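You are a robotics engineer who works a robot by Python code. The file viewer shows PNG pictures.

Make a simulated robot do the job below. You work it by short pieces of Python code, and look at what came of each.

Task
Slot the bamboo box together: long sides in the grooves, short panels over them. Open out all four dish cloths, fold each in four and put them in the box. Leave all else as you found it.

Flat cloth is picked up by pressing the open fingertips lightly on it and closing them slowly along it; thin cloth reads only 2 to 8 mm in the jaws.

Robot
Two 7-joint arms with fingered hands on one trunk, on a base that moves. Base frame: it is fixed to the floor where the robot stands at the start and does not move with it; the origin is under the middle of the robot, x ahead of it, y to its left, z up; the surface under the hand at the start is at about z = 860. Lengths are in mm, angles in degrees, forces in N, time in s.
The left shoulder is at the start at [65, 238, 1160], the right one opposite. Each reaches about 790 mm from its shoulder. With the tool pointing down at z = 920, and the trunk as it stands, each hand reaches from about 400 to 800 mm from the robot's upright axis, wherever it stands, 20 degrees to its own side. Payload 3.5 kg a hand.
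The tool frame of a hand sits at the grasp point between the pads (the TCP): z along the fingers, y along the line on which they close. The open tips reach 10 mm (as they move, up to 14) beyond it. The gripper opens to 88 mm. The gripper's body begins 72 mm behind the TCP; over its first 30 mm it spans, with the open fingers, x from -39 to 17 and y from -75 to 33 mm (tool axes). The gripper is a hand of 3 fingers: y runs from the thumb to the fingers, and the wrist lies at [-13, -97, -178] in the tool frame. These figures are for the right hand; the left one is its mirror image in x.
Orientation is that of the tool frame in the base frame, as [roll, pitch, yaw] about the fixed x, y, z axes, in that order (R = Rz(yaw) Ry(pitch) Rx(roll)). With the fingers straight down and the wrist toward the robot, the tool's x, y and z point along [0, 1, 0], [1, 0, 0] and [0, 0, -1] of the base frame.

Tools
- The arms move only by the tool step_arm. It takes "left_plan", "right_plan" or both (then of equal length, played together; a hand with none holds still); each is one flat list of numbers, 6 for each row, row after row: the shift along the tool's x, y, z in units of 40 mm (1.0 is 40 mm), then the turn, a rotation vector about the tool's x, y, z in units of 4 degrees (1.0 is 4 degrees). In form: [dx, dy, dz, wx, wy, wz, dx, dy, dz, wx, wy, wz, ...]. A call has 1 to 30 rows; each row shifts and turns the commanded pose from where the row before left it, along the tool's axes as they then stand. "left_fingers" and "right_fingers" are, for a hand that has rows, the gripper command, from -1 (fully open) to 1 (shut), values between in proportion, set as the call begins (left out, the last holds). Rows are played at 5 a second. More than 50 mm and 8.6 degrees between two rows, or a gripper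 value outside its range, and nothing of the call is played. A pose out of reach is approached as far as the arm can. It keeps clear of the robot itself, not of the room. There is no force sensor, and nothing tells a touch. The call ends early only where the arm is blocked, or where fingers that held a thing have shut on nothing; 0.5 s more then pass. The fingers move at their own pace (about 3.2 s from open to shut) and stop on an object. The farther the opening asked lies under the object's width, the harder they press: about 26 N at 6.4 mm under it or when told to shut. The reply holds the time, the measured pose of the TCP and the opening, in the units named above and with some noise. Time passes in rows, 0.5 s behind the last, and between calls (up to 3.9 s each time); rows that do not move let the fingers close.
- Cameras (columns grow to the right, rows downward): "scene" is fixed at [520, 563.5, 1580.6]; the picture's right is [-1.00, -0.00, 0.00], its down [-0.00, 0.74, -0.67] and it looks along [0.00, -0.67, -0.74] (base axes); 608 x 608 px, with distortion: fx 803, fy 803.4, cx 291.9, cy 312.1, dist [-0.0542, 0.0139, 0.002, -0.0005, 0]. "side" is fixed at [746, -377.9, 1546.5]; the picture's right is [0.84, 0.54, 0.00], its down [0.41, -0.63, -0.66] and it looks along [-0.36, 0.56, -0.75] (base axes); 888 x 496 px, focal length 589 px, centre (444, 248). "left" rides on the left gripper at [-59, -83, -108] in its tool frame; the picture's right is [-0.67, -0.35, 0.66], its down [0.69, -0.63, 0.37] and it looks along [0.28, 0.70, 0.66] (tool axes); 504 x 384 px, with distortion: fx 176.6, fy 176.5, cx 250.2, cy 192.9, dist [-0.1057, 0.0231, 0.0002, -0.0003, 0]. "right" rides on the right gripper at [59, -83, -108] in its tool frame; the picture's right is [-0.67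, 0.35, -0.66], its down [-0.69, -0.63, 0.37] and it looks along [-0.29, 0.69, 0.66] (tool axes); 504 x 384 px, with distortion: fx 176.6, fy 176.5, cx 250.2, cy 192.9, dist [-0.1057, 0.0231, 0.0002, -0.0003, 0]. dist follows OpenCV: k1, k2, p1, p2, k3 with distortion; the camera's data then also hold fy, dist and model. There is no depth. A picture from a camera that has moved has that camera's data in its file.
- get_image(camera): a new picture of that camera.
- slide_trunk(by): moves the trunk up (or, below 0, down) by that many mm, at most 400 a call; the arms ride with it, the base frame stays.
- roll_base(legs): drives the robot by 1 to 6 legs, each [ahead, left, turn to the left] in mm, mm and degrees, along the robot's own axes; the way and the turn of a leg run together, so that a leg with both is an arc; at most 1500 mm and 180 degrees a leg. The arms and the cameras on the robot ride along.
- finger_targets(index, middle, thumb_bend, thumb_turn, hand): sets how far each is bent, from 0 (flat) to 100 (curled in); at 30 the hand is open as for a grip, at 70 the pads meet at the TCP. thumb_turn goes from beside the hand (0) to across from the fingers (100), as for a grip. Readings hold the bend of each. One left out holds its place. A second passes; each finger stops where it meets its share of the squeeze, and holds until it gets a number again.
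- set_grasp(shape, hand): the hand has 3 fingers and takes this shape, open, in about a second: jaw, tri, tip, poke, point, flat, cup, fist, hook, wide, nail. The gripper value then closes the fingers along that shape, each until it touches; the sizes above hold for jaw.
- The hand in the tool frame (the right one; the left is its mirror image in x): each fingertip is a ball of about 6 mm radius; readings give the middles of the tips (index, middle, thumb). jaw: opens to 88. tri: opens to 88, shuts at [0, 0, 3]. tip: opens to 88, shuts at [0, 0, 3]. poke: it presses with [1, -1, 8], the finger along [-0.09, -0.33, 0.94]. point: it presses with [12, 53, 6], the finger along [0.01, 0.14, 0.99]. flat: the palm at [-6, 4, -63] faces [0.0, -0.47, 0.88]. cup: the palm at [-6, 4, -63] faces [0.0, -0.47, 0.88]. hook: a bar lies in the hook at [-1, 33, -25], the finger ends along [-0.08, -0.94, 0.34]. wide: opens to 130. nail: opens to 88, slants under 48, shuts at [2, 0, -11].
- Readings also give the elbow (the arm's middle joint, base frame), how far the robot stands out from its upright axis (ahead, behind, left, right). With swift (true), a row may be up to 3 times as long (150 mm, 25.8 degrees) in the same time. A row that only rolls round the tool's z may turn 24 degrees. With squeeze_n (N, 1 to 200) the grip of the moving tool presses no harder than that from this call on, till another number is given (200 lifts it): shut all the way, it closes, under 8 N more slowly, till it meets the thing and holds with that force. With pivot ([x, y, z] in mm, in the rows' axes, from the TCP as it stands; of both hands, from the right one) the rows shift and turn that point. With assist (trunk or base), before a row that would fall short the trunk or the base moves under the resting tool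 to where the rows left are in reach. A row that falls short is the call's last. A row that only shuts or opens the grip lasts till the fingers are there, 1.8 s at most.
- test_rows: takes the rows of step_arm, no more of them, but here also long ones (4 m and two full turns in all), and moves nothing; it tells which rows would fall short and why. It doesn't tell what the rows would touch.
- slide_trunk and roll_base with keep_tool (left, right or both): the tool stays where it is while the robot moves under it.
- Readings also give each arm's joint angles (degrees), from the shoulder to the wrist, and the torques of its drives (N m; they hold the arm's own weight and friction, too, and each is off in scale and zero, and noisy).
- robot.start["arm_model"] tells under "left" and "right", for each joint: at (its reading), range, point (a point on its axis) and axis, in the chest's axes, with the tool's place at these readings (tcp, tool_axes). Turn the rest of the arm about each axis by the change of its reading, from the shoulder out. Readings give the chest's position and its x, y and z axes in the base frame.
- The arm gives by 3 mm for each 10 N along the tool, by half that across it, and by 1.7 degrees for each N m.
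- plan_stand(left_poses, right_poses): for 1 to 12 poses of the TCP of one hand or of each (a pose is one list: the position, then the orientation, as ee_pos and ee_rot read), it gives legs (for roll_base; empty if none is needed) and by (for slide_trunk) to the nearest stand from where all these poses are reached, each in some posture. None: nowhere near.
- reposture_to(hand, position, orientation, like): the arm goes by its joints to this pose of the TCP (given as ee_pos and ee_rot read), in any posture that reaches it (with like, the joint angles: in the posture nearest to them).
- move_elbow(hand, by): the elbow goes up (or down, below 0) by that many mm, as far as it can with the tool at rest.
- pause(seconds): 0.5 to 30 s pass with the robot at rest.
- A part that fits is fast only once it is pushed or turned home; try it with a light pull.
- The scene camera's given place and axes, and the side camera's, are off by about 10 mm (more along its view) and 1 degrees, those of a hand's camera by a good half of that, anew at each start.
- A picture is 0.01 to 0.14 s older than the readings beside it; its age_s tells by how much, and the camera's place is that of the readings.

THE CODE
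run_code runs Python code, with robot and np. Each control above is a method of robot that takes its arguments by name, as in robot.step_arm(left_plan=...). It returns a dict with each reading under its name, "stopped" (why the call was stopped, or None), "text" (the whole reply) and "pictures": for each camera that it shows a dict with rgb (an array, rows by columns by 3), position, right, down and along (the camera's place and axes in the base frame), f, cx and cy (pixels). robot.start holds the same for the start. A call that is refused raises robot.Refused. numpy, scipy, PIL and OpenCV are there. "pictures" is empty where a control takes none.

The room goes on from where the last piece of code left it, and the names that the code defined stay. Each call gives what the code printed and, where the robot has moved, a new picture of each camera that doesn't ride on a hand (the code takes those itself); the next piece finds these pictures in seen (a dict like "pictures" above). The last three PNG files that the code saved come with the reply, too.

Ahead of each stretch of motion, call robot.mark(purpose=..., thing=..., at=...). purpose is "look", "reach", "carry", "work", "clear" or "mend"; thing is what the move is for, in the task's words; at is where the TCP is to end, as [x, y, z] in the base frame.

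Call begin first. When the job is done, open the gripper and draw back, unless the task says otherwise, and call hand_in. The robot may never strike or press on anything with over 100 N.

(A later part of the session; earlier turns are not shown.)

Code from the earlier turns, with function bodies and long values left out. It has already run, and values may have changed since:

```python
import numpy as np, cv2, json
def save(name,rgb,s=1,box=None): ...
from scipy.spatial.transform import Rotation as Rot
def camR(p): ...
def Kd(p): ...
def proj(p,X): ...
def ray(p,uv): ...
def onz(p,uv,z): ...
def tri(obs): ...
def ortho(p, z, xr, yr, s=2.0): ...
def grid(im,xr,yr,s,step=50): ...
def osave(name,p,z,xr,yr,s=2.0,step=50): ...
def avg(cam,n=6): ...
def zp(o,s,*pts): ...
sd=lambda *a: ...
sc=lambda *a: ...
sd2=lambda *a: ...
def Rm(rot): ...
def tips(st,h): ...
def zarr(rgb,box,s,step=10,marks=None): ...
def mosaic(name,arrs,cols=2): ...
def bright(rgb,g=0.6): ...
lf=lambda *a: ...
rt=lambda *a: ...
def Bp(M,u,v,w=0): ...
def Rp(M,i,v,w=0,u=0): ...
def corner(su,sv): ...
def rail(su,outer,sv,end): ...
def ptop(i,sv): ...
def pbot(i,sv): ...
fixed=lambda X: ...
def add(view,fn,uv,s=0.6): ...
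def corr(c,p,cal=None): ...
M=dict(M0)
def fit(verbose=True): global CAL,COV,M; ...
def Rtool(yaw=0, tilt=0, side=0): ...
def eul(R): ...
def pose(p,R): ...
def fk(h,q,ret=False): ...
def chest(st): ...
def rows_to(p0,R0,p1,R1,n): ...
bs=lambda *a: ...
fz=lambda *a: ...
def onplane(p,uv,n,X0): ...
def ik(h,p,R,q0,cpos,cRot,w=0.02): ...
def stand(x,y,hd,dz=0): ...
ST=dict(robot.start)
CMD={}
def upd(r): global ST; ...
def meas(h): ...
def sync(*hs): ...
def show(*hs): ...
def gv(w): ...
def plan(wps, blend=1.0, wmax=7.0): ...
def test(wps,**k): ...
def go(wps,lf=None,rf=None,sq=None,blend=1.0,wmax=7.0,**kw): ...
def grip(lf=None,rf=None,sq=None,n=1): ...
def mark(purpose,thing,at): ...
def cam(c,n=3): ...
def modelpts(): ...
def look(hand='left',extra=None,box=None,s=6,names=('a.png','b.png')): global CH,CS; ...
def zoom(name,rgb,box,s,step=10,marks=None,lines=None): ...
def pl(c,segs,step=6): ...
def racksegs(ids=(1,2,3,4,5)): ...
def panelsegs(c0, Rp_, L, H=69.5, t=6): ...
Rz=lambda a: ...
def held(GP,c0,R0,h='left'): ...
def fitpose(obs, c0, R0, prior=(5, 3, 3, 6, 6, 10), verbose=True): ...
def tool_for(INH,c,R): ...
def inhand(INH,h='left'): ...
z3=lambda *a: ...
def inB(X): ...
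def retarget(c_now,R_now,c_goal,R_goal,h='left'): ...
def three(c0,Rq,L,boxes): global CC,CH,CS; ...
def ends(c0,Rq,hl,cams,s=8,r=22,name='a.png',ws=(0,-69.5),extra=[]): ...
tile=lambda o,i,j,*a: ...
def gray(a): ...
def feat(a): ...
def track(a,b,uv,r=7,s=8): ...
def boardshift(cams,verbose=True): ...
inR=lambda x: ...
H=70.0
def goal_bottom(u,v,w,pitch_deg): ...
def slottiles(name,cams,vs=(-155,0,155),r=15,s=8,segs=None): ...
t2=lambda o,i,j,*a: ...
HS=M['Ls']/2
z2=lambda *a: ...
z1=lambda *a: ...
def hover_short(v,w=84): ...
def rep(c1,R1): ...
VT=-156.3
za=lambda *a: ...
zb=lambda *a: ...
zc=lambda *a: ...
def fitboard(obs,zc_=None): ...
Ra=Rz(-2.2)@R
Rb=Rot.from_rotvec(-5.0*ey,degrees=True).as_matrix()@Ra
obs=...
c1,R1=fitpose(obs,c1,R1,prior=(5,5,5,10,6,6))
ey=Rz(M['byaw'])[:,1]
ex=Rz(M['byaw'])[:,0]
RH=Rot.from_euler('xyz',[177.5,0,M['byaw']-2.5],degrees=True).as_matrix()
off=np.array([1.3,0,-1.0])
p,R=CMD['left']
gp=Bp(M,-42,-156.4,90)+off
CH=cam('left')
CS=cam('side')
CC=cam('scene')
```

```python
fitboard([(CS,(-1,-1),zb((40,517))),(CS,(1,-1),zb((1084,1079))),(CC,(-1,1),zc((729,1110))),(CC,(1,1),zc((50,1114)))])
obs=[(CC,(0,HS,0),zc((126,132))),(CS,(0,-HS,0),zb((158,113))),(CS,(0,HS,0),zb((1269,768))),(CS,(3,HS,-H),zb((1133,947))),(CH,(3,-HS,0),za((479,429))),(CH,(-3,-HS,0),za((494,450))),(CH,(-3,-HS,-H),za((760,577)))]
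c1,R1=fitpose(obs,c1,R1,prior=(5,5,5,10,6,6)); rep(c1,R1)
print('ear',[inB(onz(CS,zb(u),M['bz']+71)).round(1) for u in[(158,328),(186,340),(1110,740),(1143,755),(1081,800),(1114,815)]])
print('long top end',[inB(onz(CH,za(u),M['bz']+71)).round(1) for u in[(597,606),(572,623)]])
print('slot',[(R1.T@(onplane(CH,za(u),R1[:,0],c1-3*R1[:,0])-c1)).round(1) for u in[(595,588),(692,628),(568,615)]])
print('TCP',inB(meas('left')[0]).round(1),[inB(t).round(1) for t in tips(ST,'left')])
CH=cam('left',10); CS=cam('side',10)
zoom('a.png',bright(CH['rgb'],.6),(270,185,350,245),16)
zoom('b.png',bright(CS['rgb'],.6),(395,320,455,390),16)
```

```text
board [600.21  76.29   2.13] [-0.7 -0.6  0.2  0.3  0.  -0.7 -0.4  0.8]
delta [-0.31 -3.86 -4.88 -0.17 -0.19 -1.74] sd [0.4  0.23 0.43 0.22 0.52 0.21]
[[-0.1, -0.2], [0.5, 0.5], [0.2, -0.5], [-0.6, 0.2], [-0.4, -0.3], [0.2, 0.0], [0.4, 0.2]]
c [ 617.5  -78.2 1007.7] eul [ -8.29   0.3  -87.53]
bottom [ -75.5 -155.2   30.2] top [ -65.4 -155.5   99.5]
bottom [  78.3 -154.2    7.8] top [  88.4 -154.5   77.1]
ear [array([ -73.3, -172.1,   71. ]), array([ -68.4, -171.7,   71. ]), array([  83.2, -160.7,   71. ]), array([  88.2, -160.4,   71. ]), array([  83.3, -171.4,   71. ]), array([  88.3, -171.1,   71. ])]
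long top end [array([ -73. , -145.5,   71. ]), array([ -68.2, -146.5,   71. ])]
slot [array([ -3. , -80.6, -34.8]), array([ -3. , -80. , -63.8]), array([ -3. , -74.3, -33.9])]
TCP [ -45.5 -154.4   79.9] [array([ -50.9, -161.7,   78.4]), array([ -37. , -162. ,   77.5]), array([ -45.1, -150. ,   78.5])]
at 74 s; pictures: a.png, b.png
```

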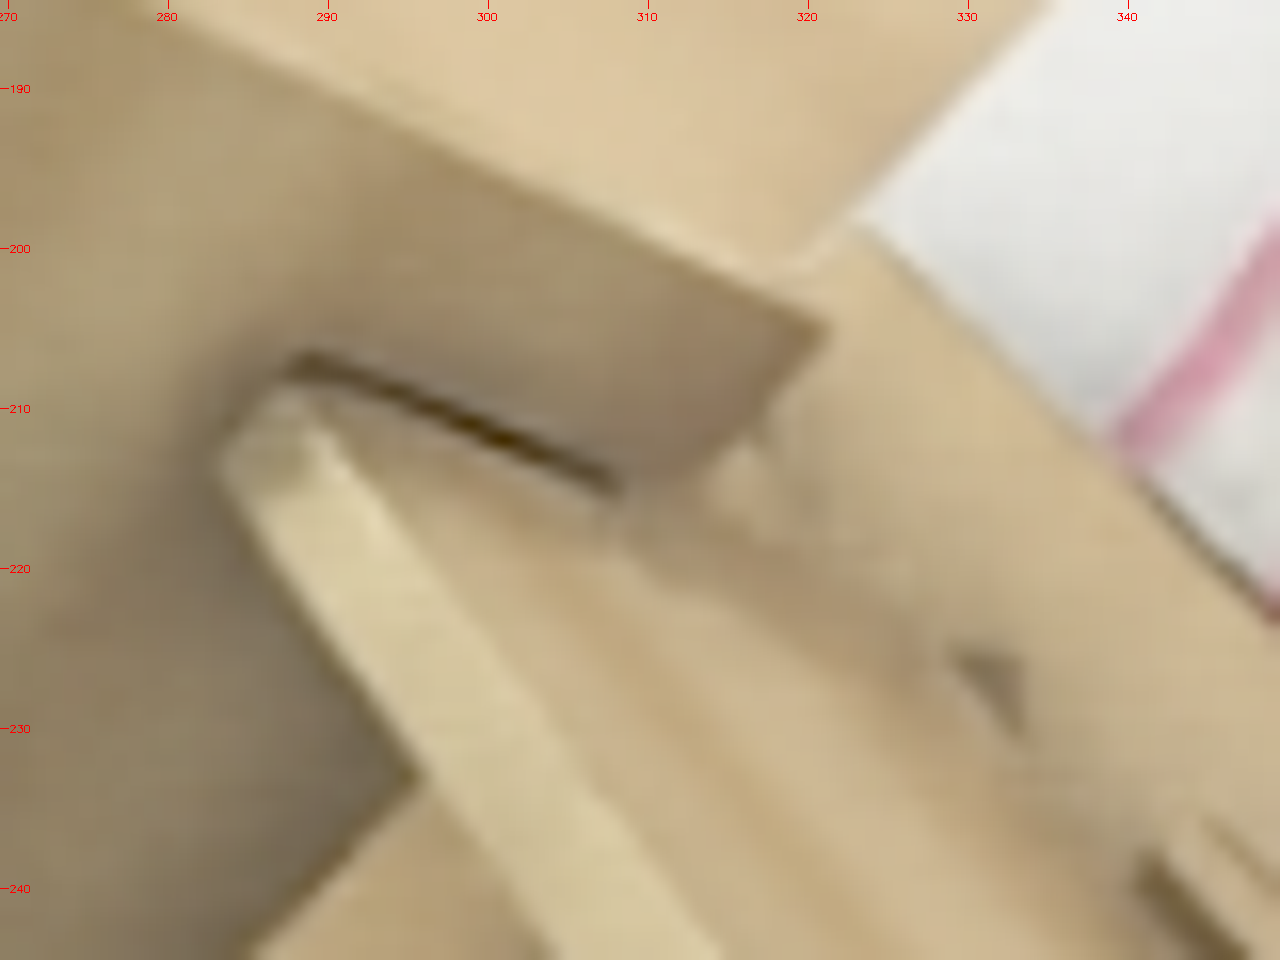

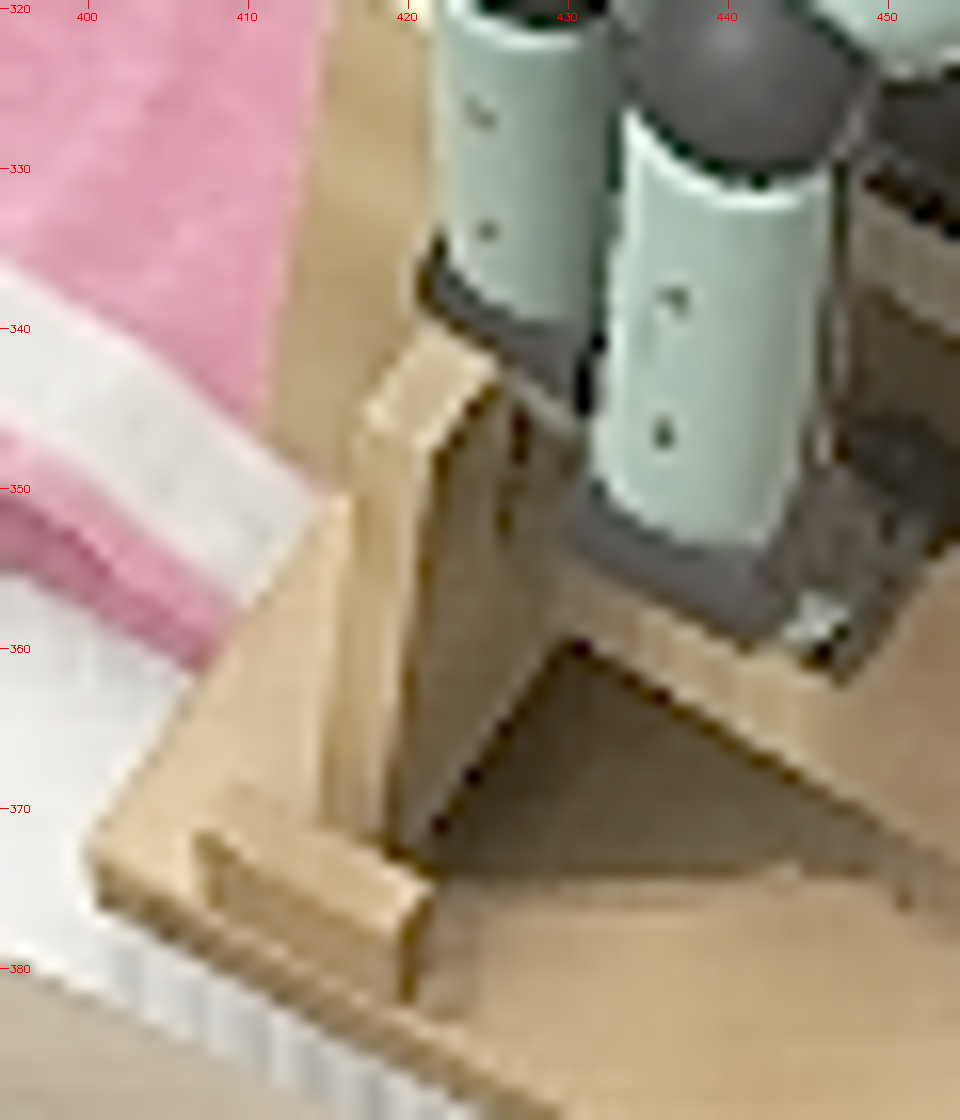

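```python
def jac(h):
    cpos,cRot=chest(ST); p,R,ps,ax=fk(h,ST[h+'_joint angles'],True)
    J=np.r_[np.cross(ax,(p-ps)/1000).T,ax.T]; return np.r_[cRot@J[:3],cRot@J[3:]]
tau1=np.array(ST['left_joint torques']); J1=jac('left')
p,R=CMD['left']
go([{'left':(p+[3,0.5,9.5],R),'v':4}]); show('left')
tau0=np.array(ST['left_joint torques']); print(tau1,tau0)
print('force by hand',np.linalg.lstsq(J1[:3].T,tau1-tau0,rcond=None)[0].round(1),np.linalg.lstsq(J1.T,tau1-tau0,rcond=None)[0].round(2))
CH=cam('left'); CS=cam('side'); CC=cam('scene')
zoom('a.png',bright(CH['rgb'],.6),(170,90,440,330),5)
zoom('b.png',bright(CS['rgb'],.6),(395,300,610,475),7)
```

```text
left pos [561.5, -79.8, 1000.5] rot [177.5, -0.2, 0.1] w 3.5 err [-1.5  0.5  1.6] q [56.0, 56.0, -27.0, 97.0, 113.0, -90.0, 6.0] tips [[-5.2, 7.4, 1.9], [8.7, 7.2, 2.9], [0.8, -5.2, 1.6]]
t 74.6 base [0.3, 1.7, -27.9] chest [9.8, -4.8, 1158.4]
[ 1.34  3.06 -3.78  1.74  0.68 -1.18  0.23] [11.34  7.08  3.75  1.31  0.22  0.21  0.13]
force by hand [ -8.1  -0.2 -19.3] [ -9.65   1.62 -21.45  -1.26  -0.6    0.33]
at 75 s; pictures: scene, side, a.png, b.png
```

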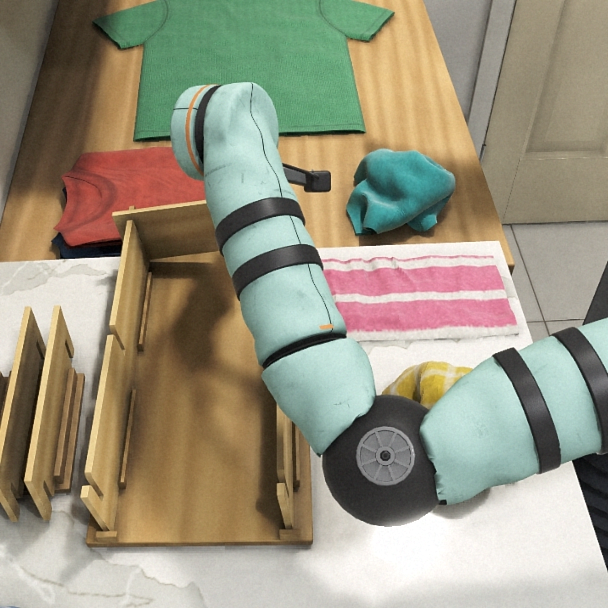

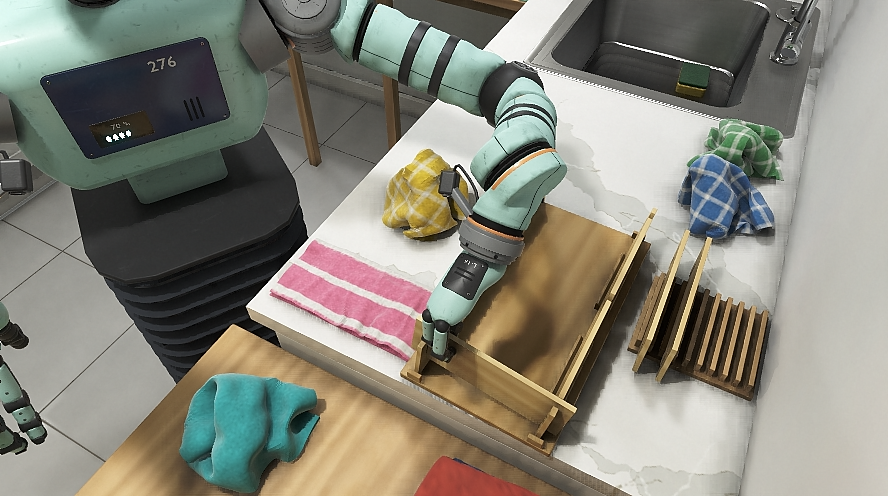

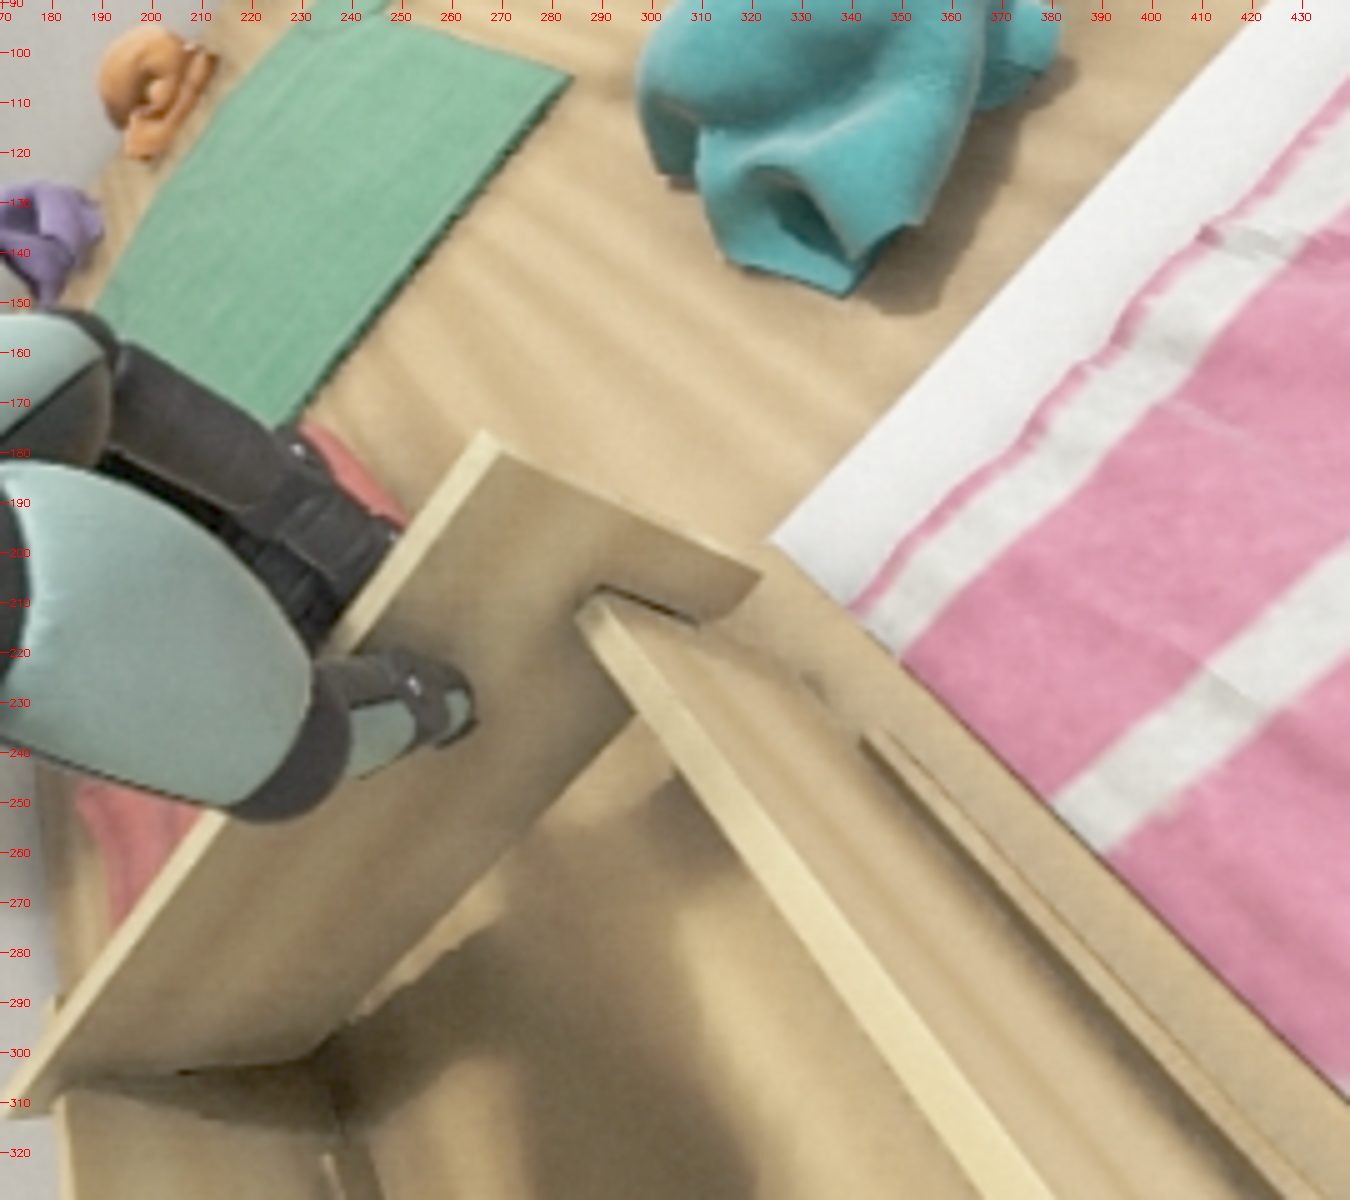

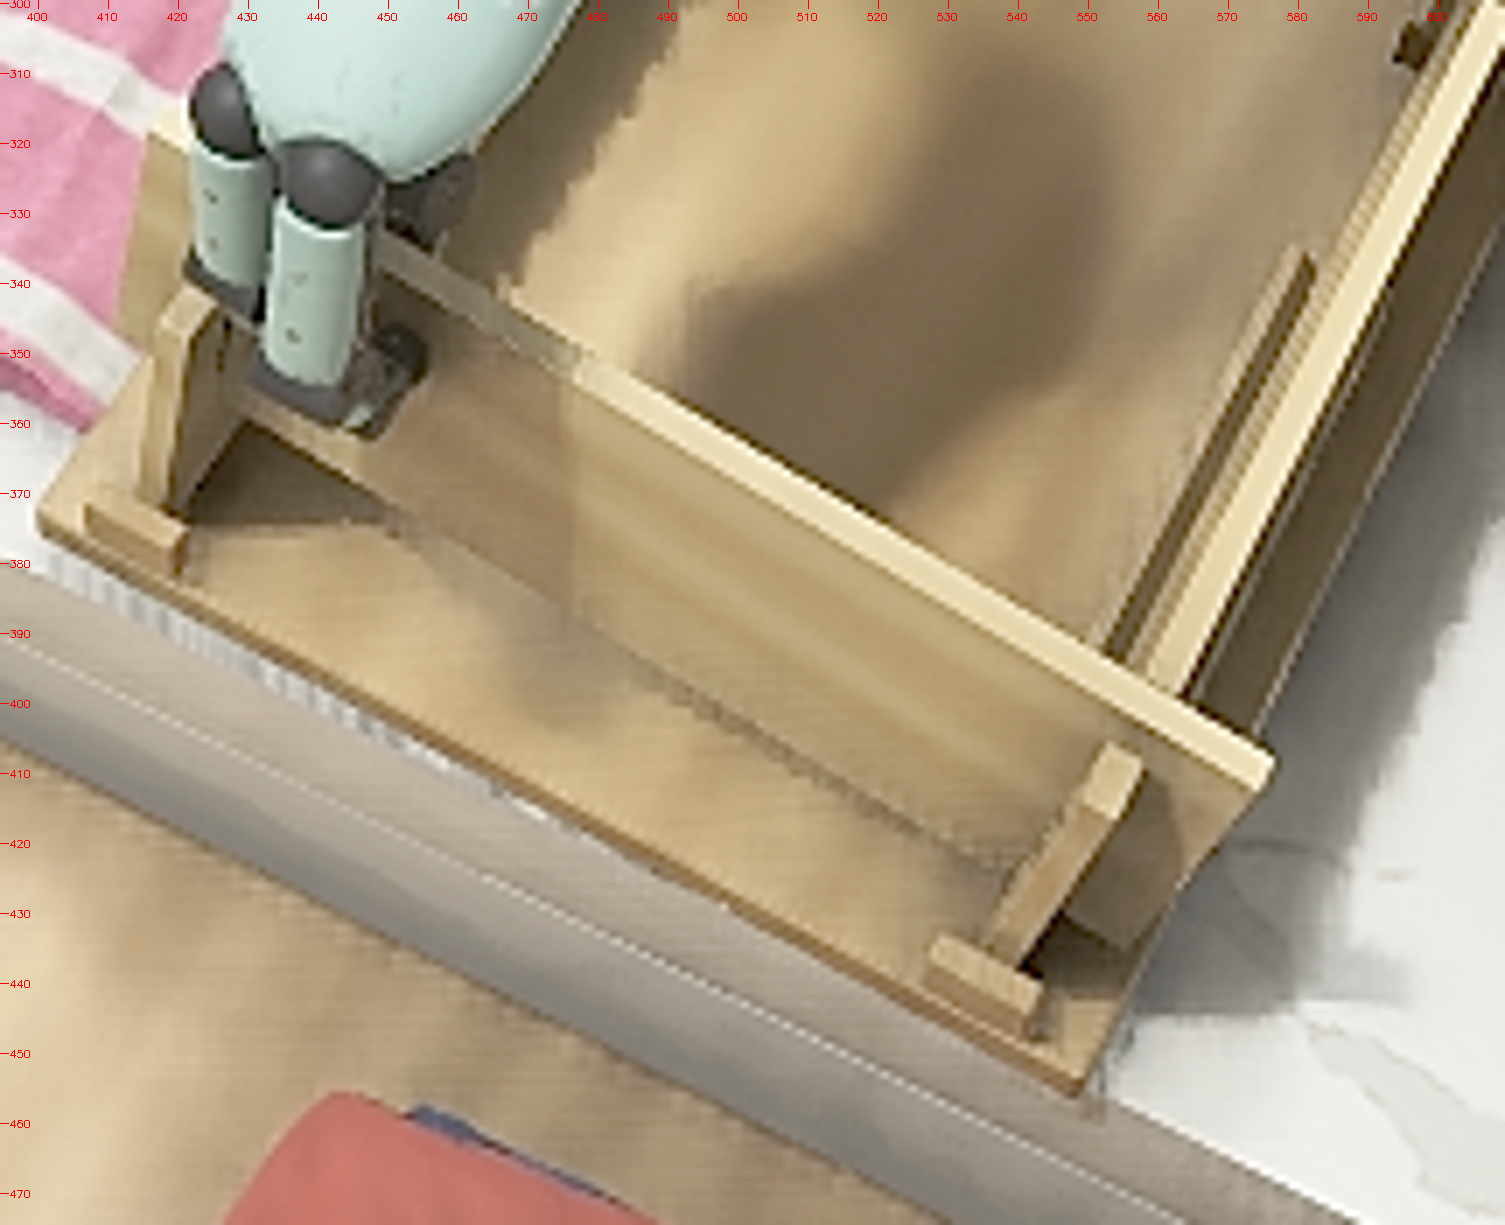

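```python
def force(h='left'):
    return np.linalg.lstsq(jac(h)[:3].T,np.array(ST[h+'_joint torques'])-tau0,rcond=None)[0].round(1)
p,R=CMD['left']
go([{'left':(p+[1.0,0,-2],R),'v':2},{'left':(p+[1.0,0,-9],R),'v':2.5}]); show('left'); print(force())
CH=cam('left'); CS=cam('side'); CC=cam('scene')
zoom('a.png',bright(CH['rgb'],.6),(170,90,440,330),5)
zoom('b.png',bright(CS['rgb'],.6),(395,300,610,475),7)
```

```text
left pos [562.1, -79.9, 998.9] rot [177.3, -0.4, 0.1] w 3.7 err [-1.9  0.4  9. ] q [55.0, 54.0, -26.0, 97.0, 112.0, -90.0, 5.0] tips [[-5.2, 7.4, 1.9], [8.7, 7.2, 2.9], [0.8, -5.2, 1.6]]
t 75.7 base [0.4, 1.7, -27.9] chest [8.1, -4.2, 1159.3]
[ -0.1  -3.1 -16.9]
at 76 s; pictures: scene, side, a.png, b.png
```

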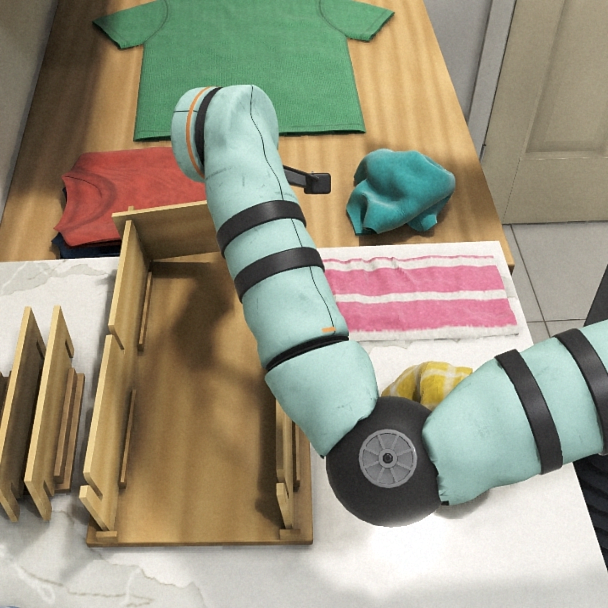

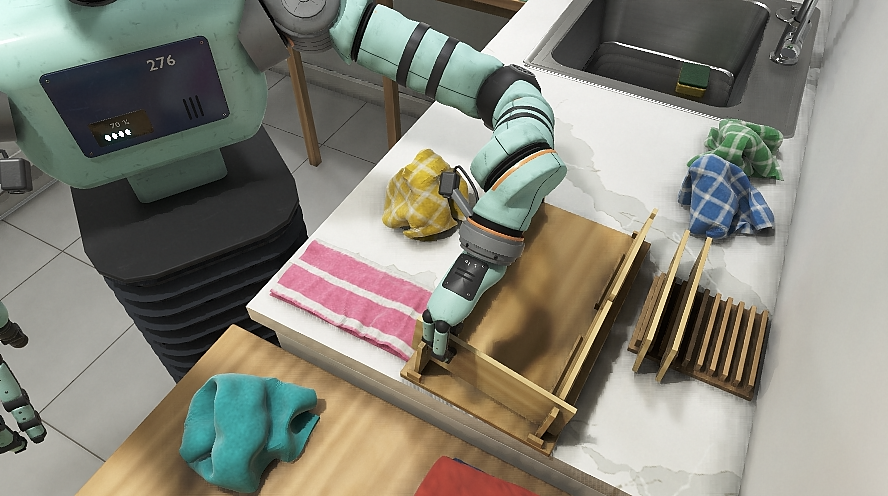

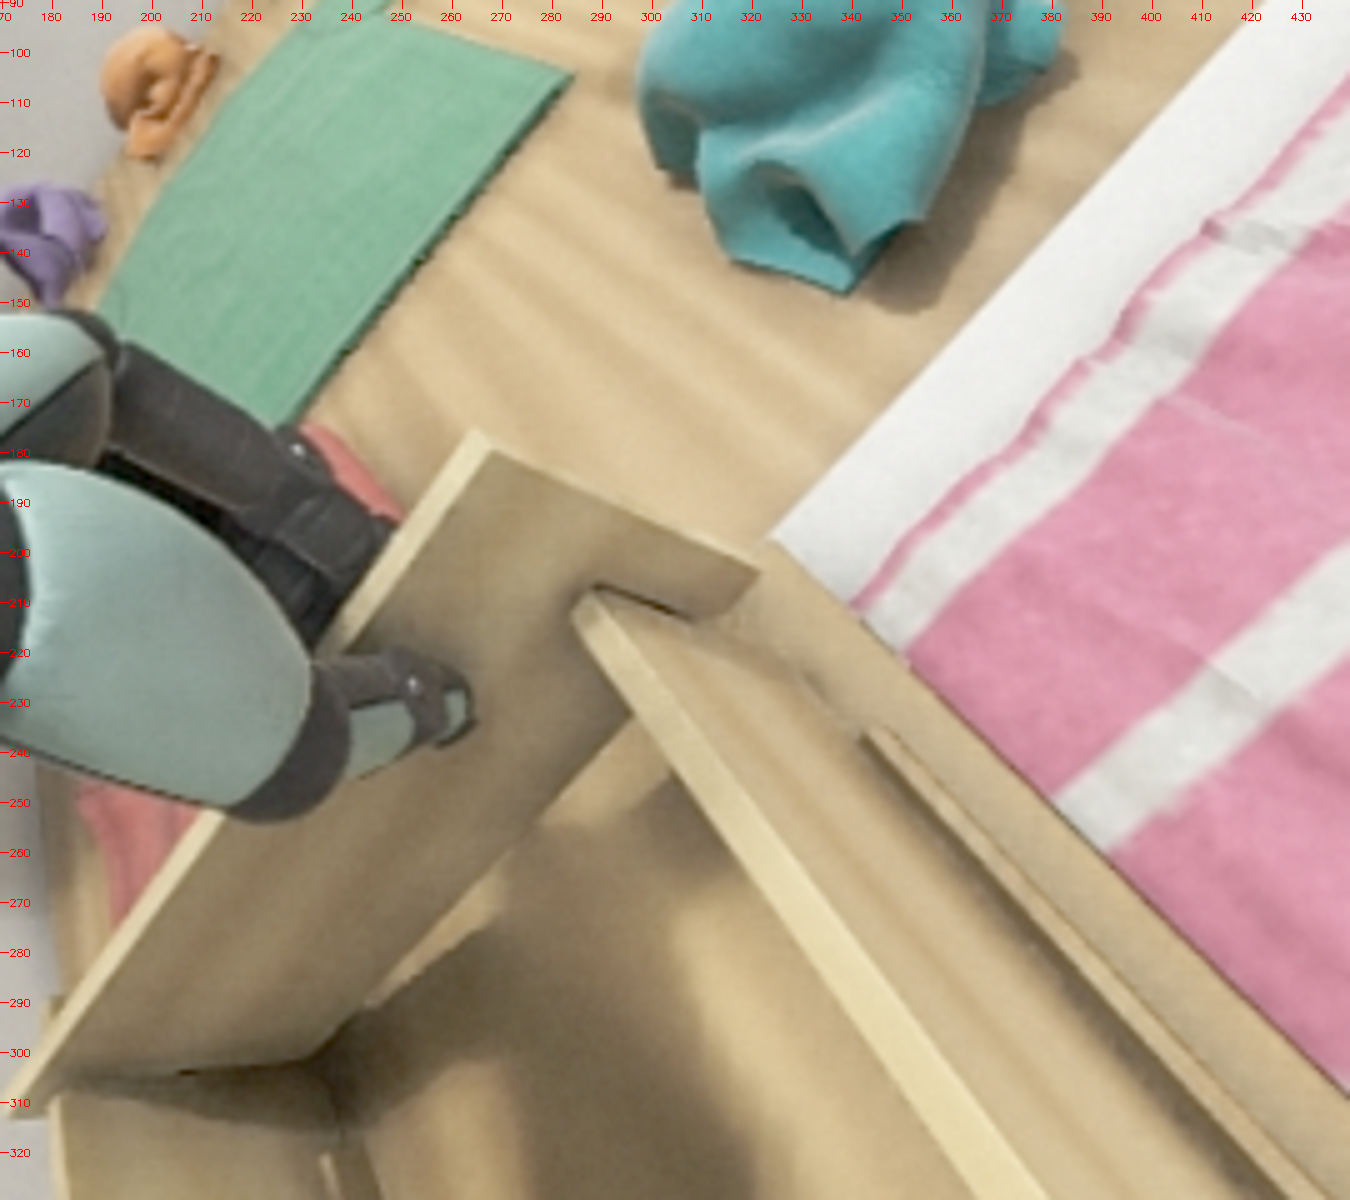

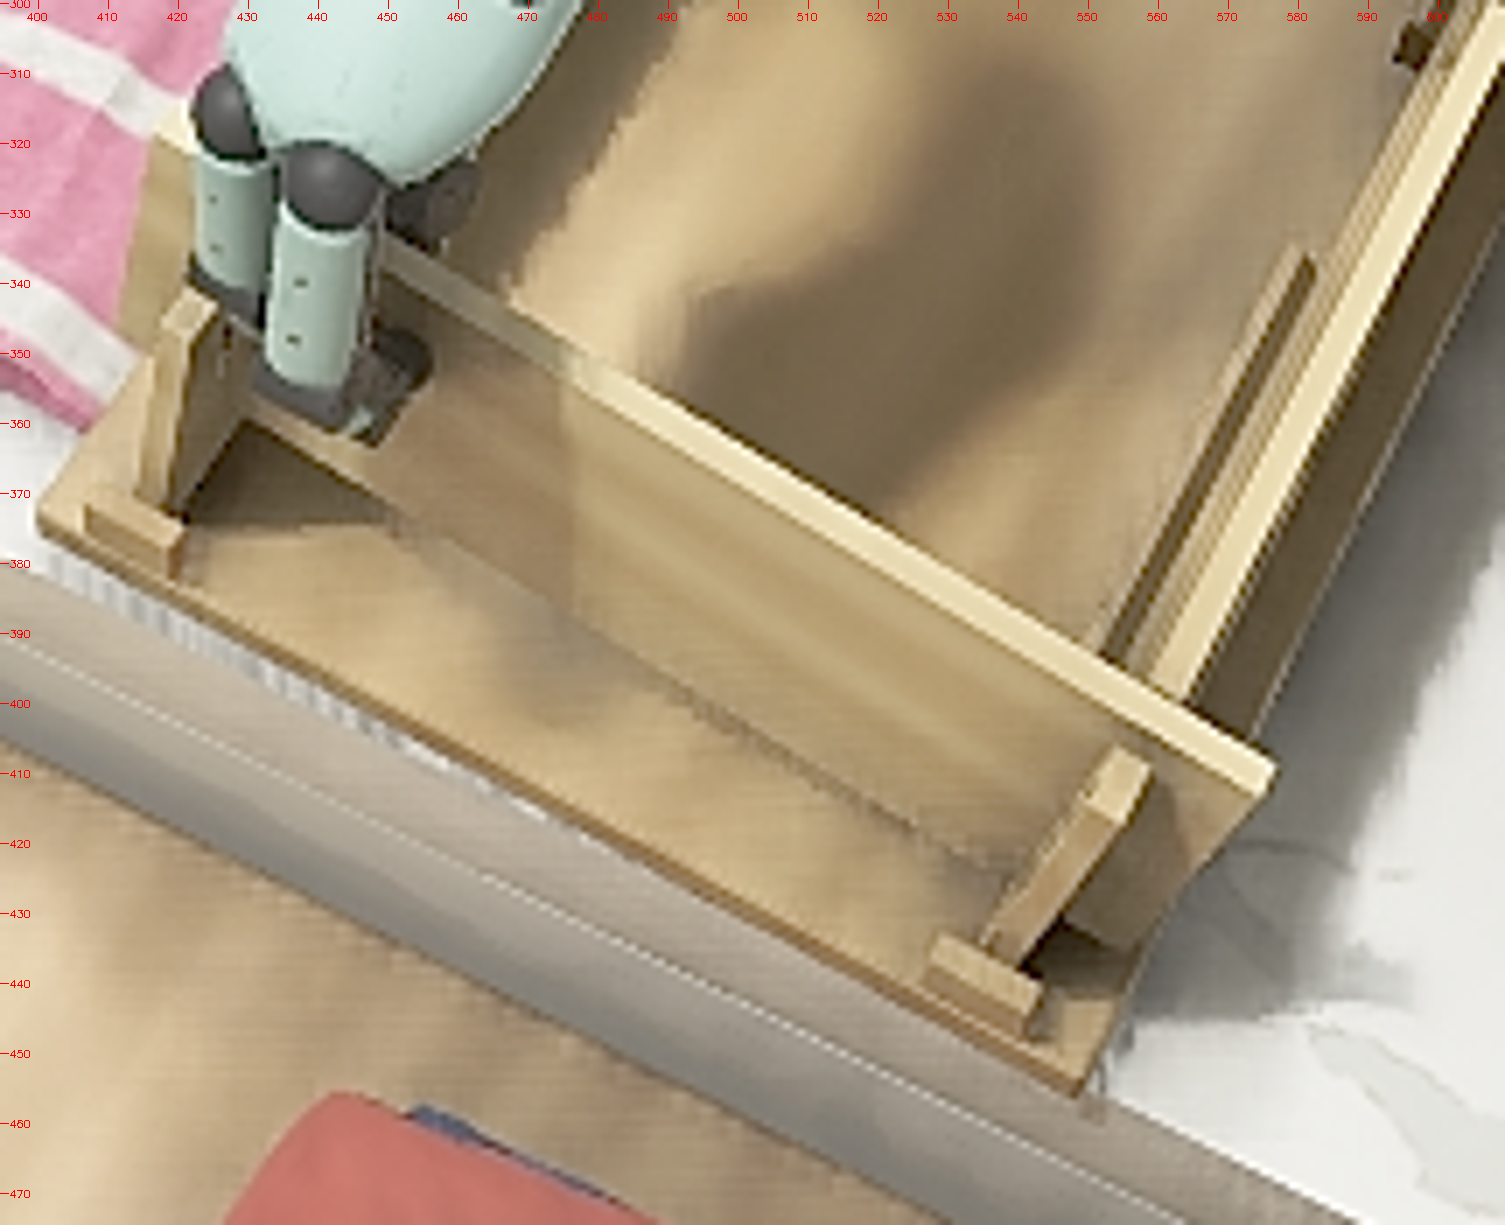

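```python
ey=Rz(M['byaw'])[:,1]; ex=Rz(M['byaw'])[:,0]
RH=Rot.from_euler('xyz',[180,0,M['byaw']],degrees=True).as_matrix()
p,R=CMD['left']
mark('work','short panel',Bp(M,-55,-155.3,95))
top=Bp(M,-52,-155.2,113)+off
go([{'left':(p+[0,0,8],R),'v':4},{'left':(p+[0,0,10],R),'hold':1},{'left':(top,RH),'v':14}],lf=gv(14))
grip(lf=1); show('left'); tau0=np.array(ST['left_joint torques'])
print([inB(t).round(1) for t in tips(ST,'left')])
go([{'left':(top+[0,0,-21],RH),'v':3.5}]); show('left'); print(force(),[inB(t).round(1) for t in tips(ST,'left')])
CH=cam('left'); CS=cam('side'); CC=cam('scene')
zoom('a.png',bright(CH['rgb'],.6),(170,120,440,360),5)
zoom('b.png',bright(CS['rgb'],.6),(395,290,610,475),7)
```

```text
left pos [554.0, -80.7, 1031.4] rot [179.9, -0.2, 1.9] w 0.0 err [-1.3  0.  -0. ] q [61.0, 57.0, -29.0, 99.0, 116.0, -94.0, 14.0] tips [[-5.0, 1.9, 3.0], [8.5, 0.8, 2.5], [-0.4, -3.9, 2.6]]
t 78.8 base [0.3, 1.7, -27.9] chest [10.2, -5.2, 1159.0]
[array([ -57., -157.,  109.]), array([ -43.5, -156. ,  109.5]), array([ -52.4, -151.3,  109.4])]
left pos [553.8, -80.6, 1010.7] rot [179.9, -0.2, 1.9] w 0.0 err [-1.5  0.1  0.3] q [58.0, 56.0, -29.0, 99.0, 113.0, -92.0, 12.0] tips [[-5.6, 2.1, 4.1], [10.7, 1.1, 3.5], [0.8, -4.6, 0.8]]
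t 80.5 base [0.3, 1.7, -27.9] chest [9.9, -5.1, 1159.0]
[-0.2 -0.1 -1. ] [array([ -57.8, -157.1,   87.2]), array([ -41.5, -156.2,   87.8]), array([ -51.4, -150.5,   90.5])]
at 81 s; pictures: scene, side, a.png, b.png
```

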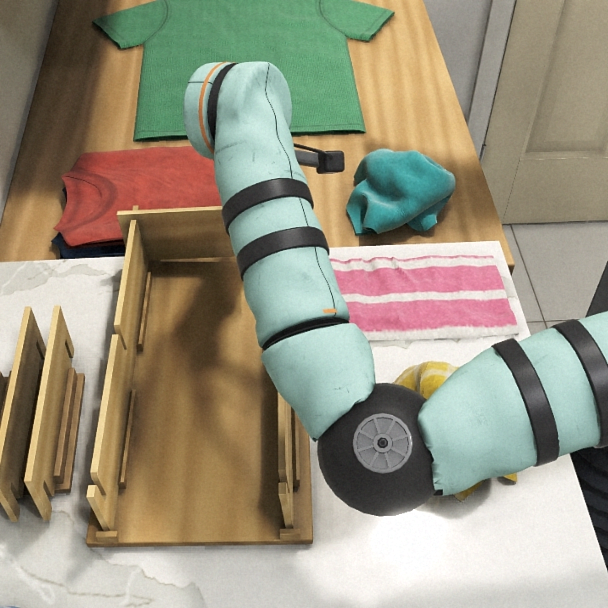

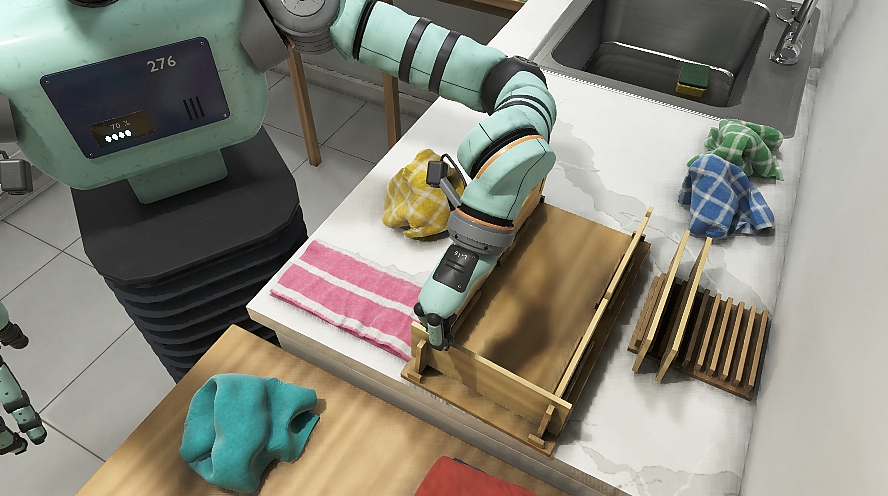

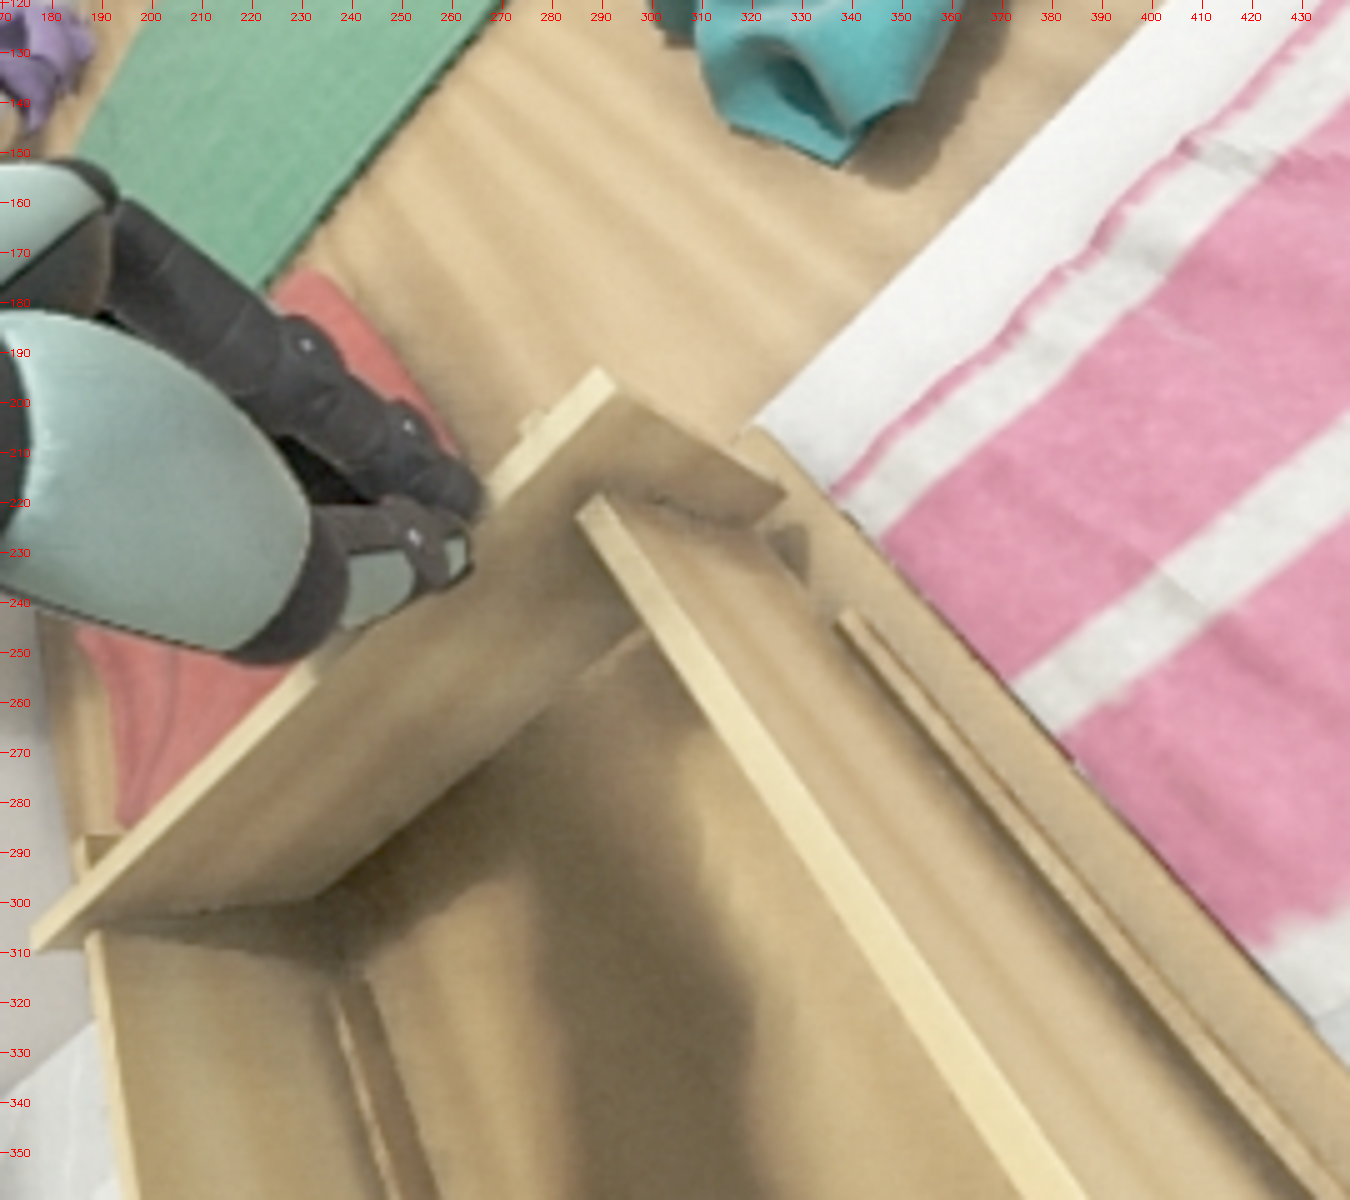

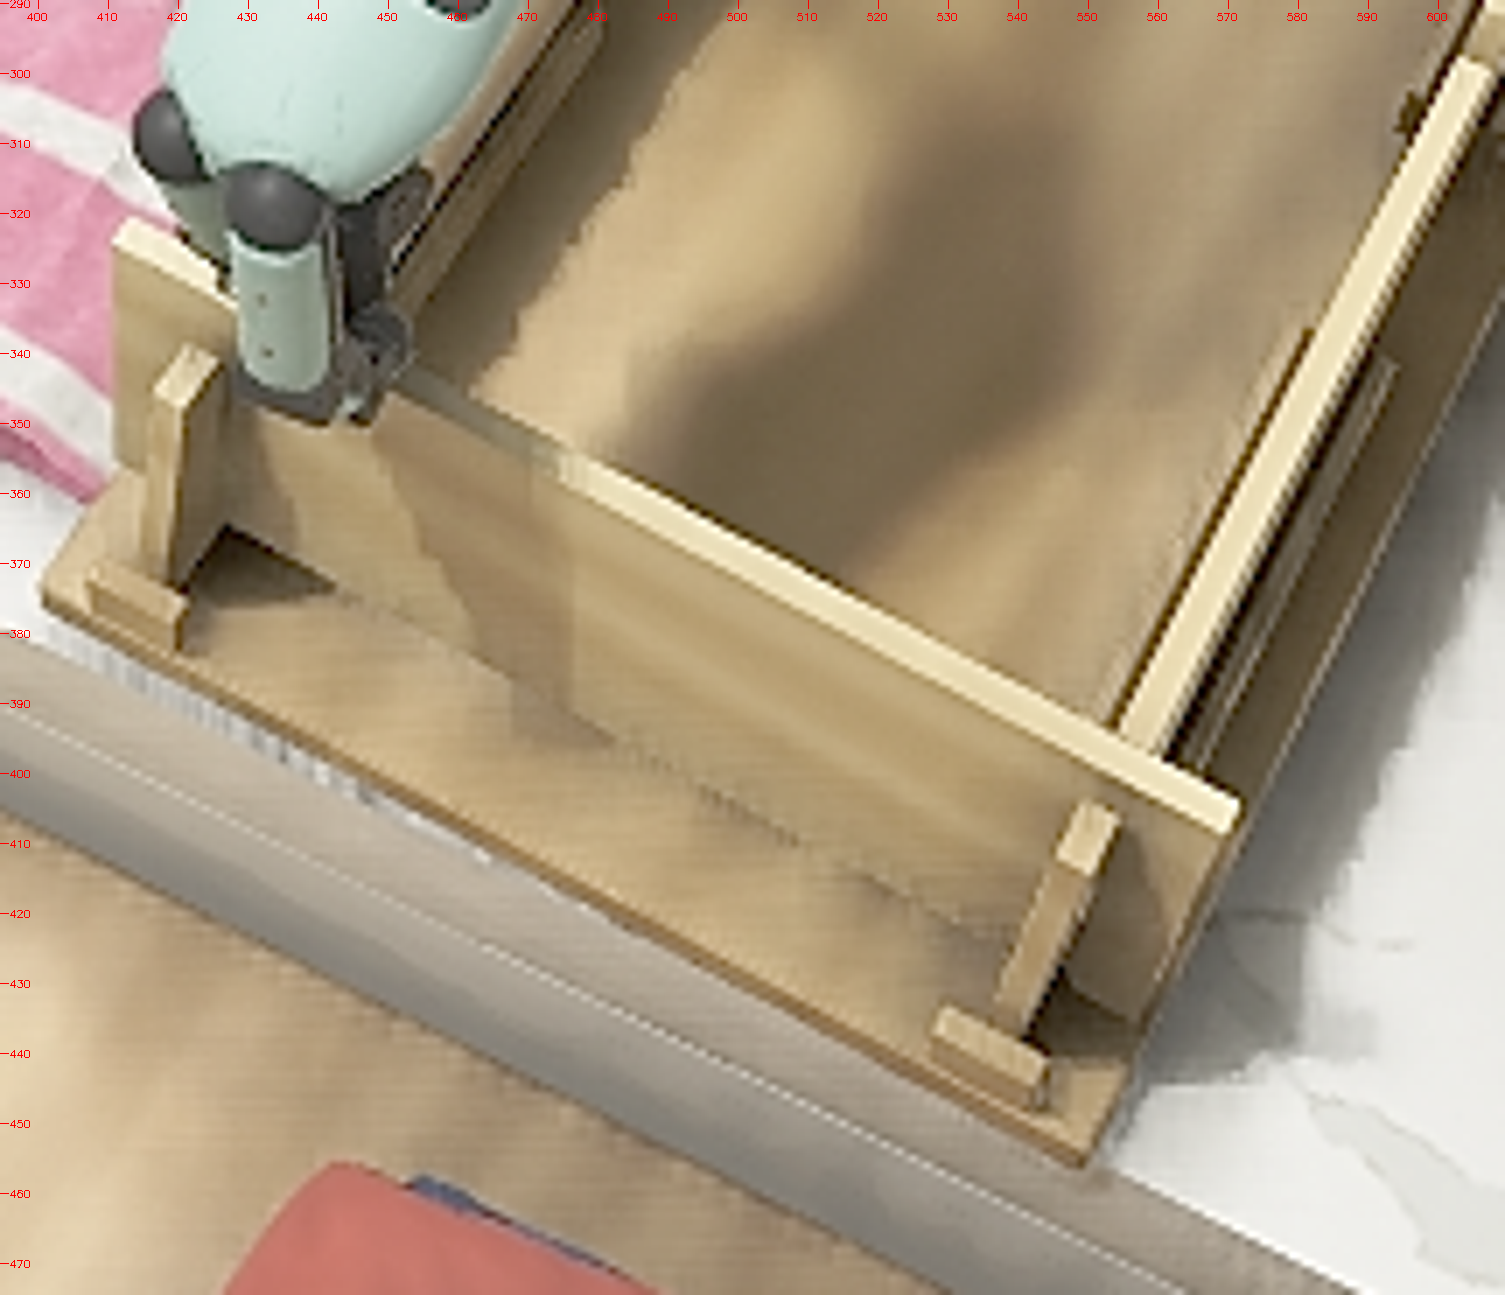

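```python
p,R=CMD['left']
mid=Bp(M,-12,-155.2,92)+off
go([{'left':(p+[0,0,2],R),'v':3},{'left':(mid,RH),'v':18},{'left':(mid+[0,0,-22],RH),'v':4}]); show('left'); print(force(),[inB(t).round(1) for t in tips(ST,'left')])
CH=cam('left'); CS=cam('side'); CC=cam('scene')
zoom('a.png',bright(CH['rgb'],.6),(170,120,440,360),5)
zoom('b.png',bright(CS['rgb'],.6),(395,290,610,475),7)
```

```text
left pos [593.2, -80.1, 997.3] rot [179.6, -0.4, 2.0] w 0.0 err [-2.1 -0.8  8.9] q [59.0, 53.0, -29.0, 88.0, 113.0, -92.0, 3.0] tips [[-4.9, 0.1, 3.3], [9.2, -3.4, 0.9], [1.2, -3.4, 1.4]]
t 83.0 base [0.4, 1.7, -27.9] chest [7.4, -4.6, 1159.2]
[ -1.6  -1.  -16.7] [array([ -17.7, -156.1,   74.6]), array([  -3.6, -152.6,   77. ]), array([ -11.6, -152.6,   76.5])]
at 83 s; pictures: scene, side, a.png, b.png
```

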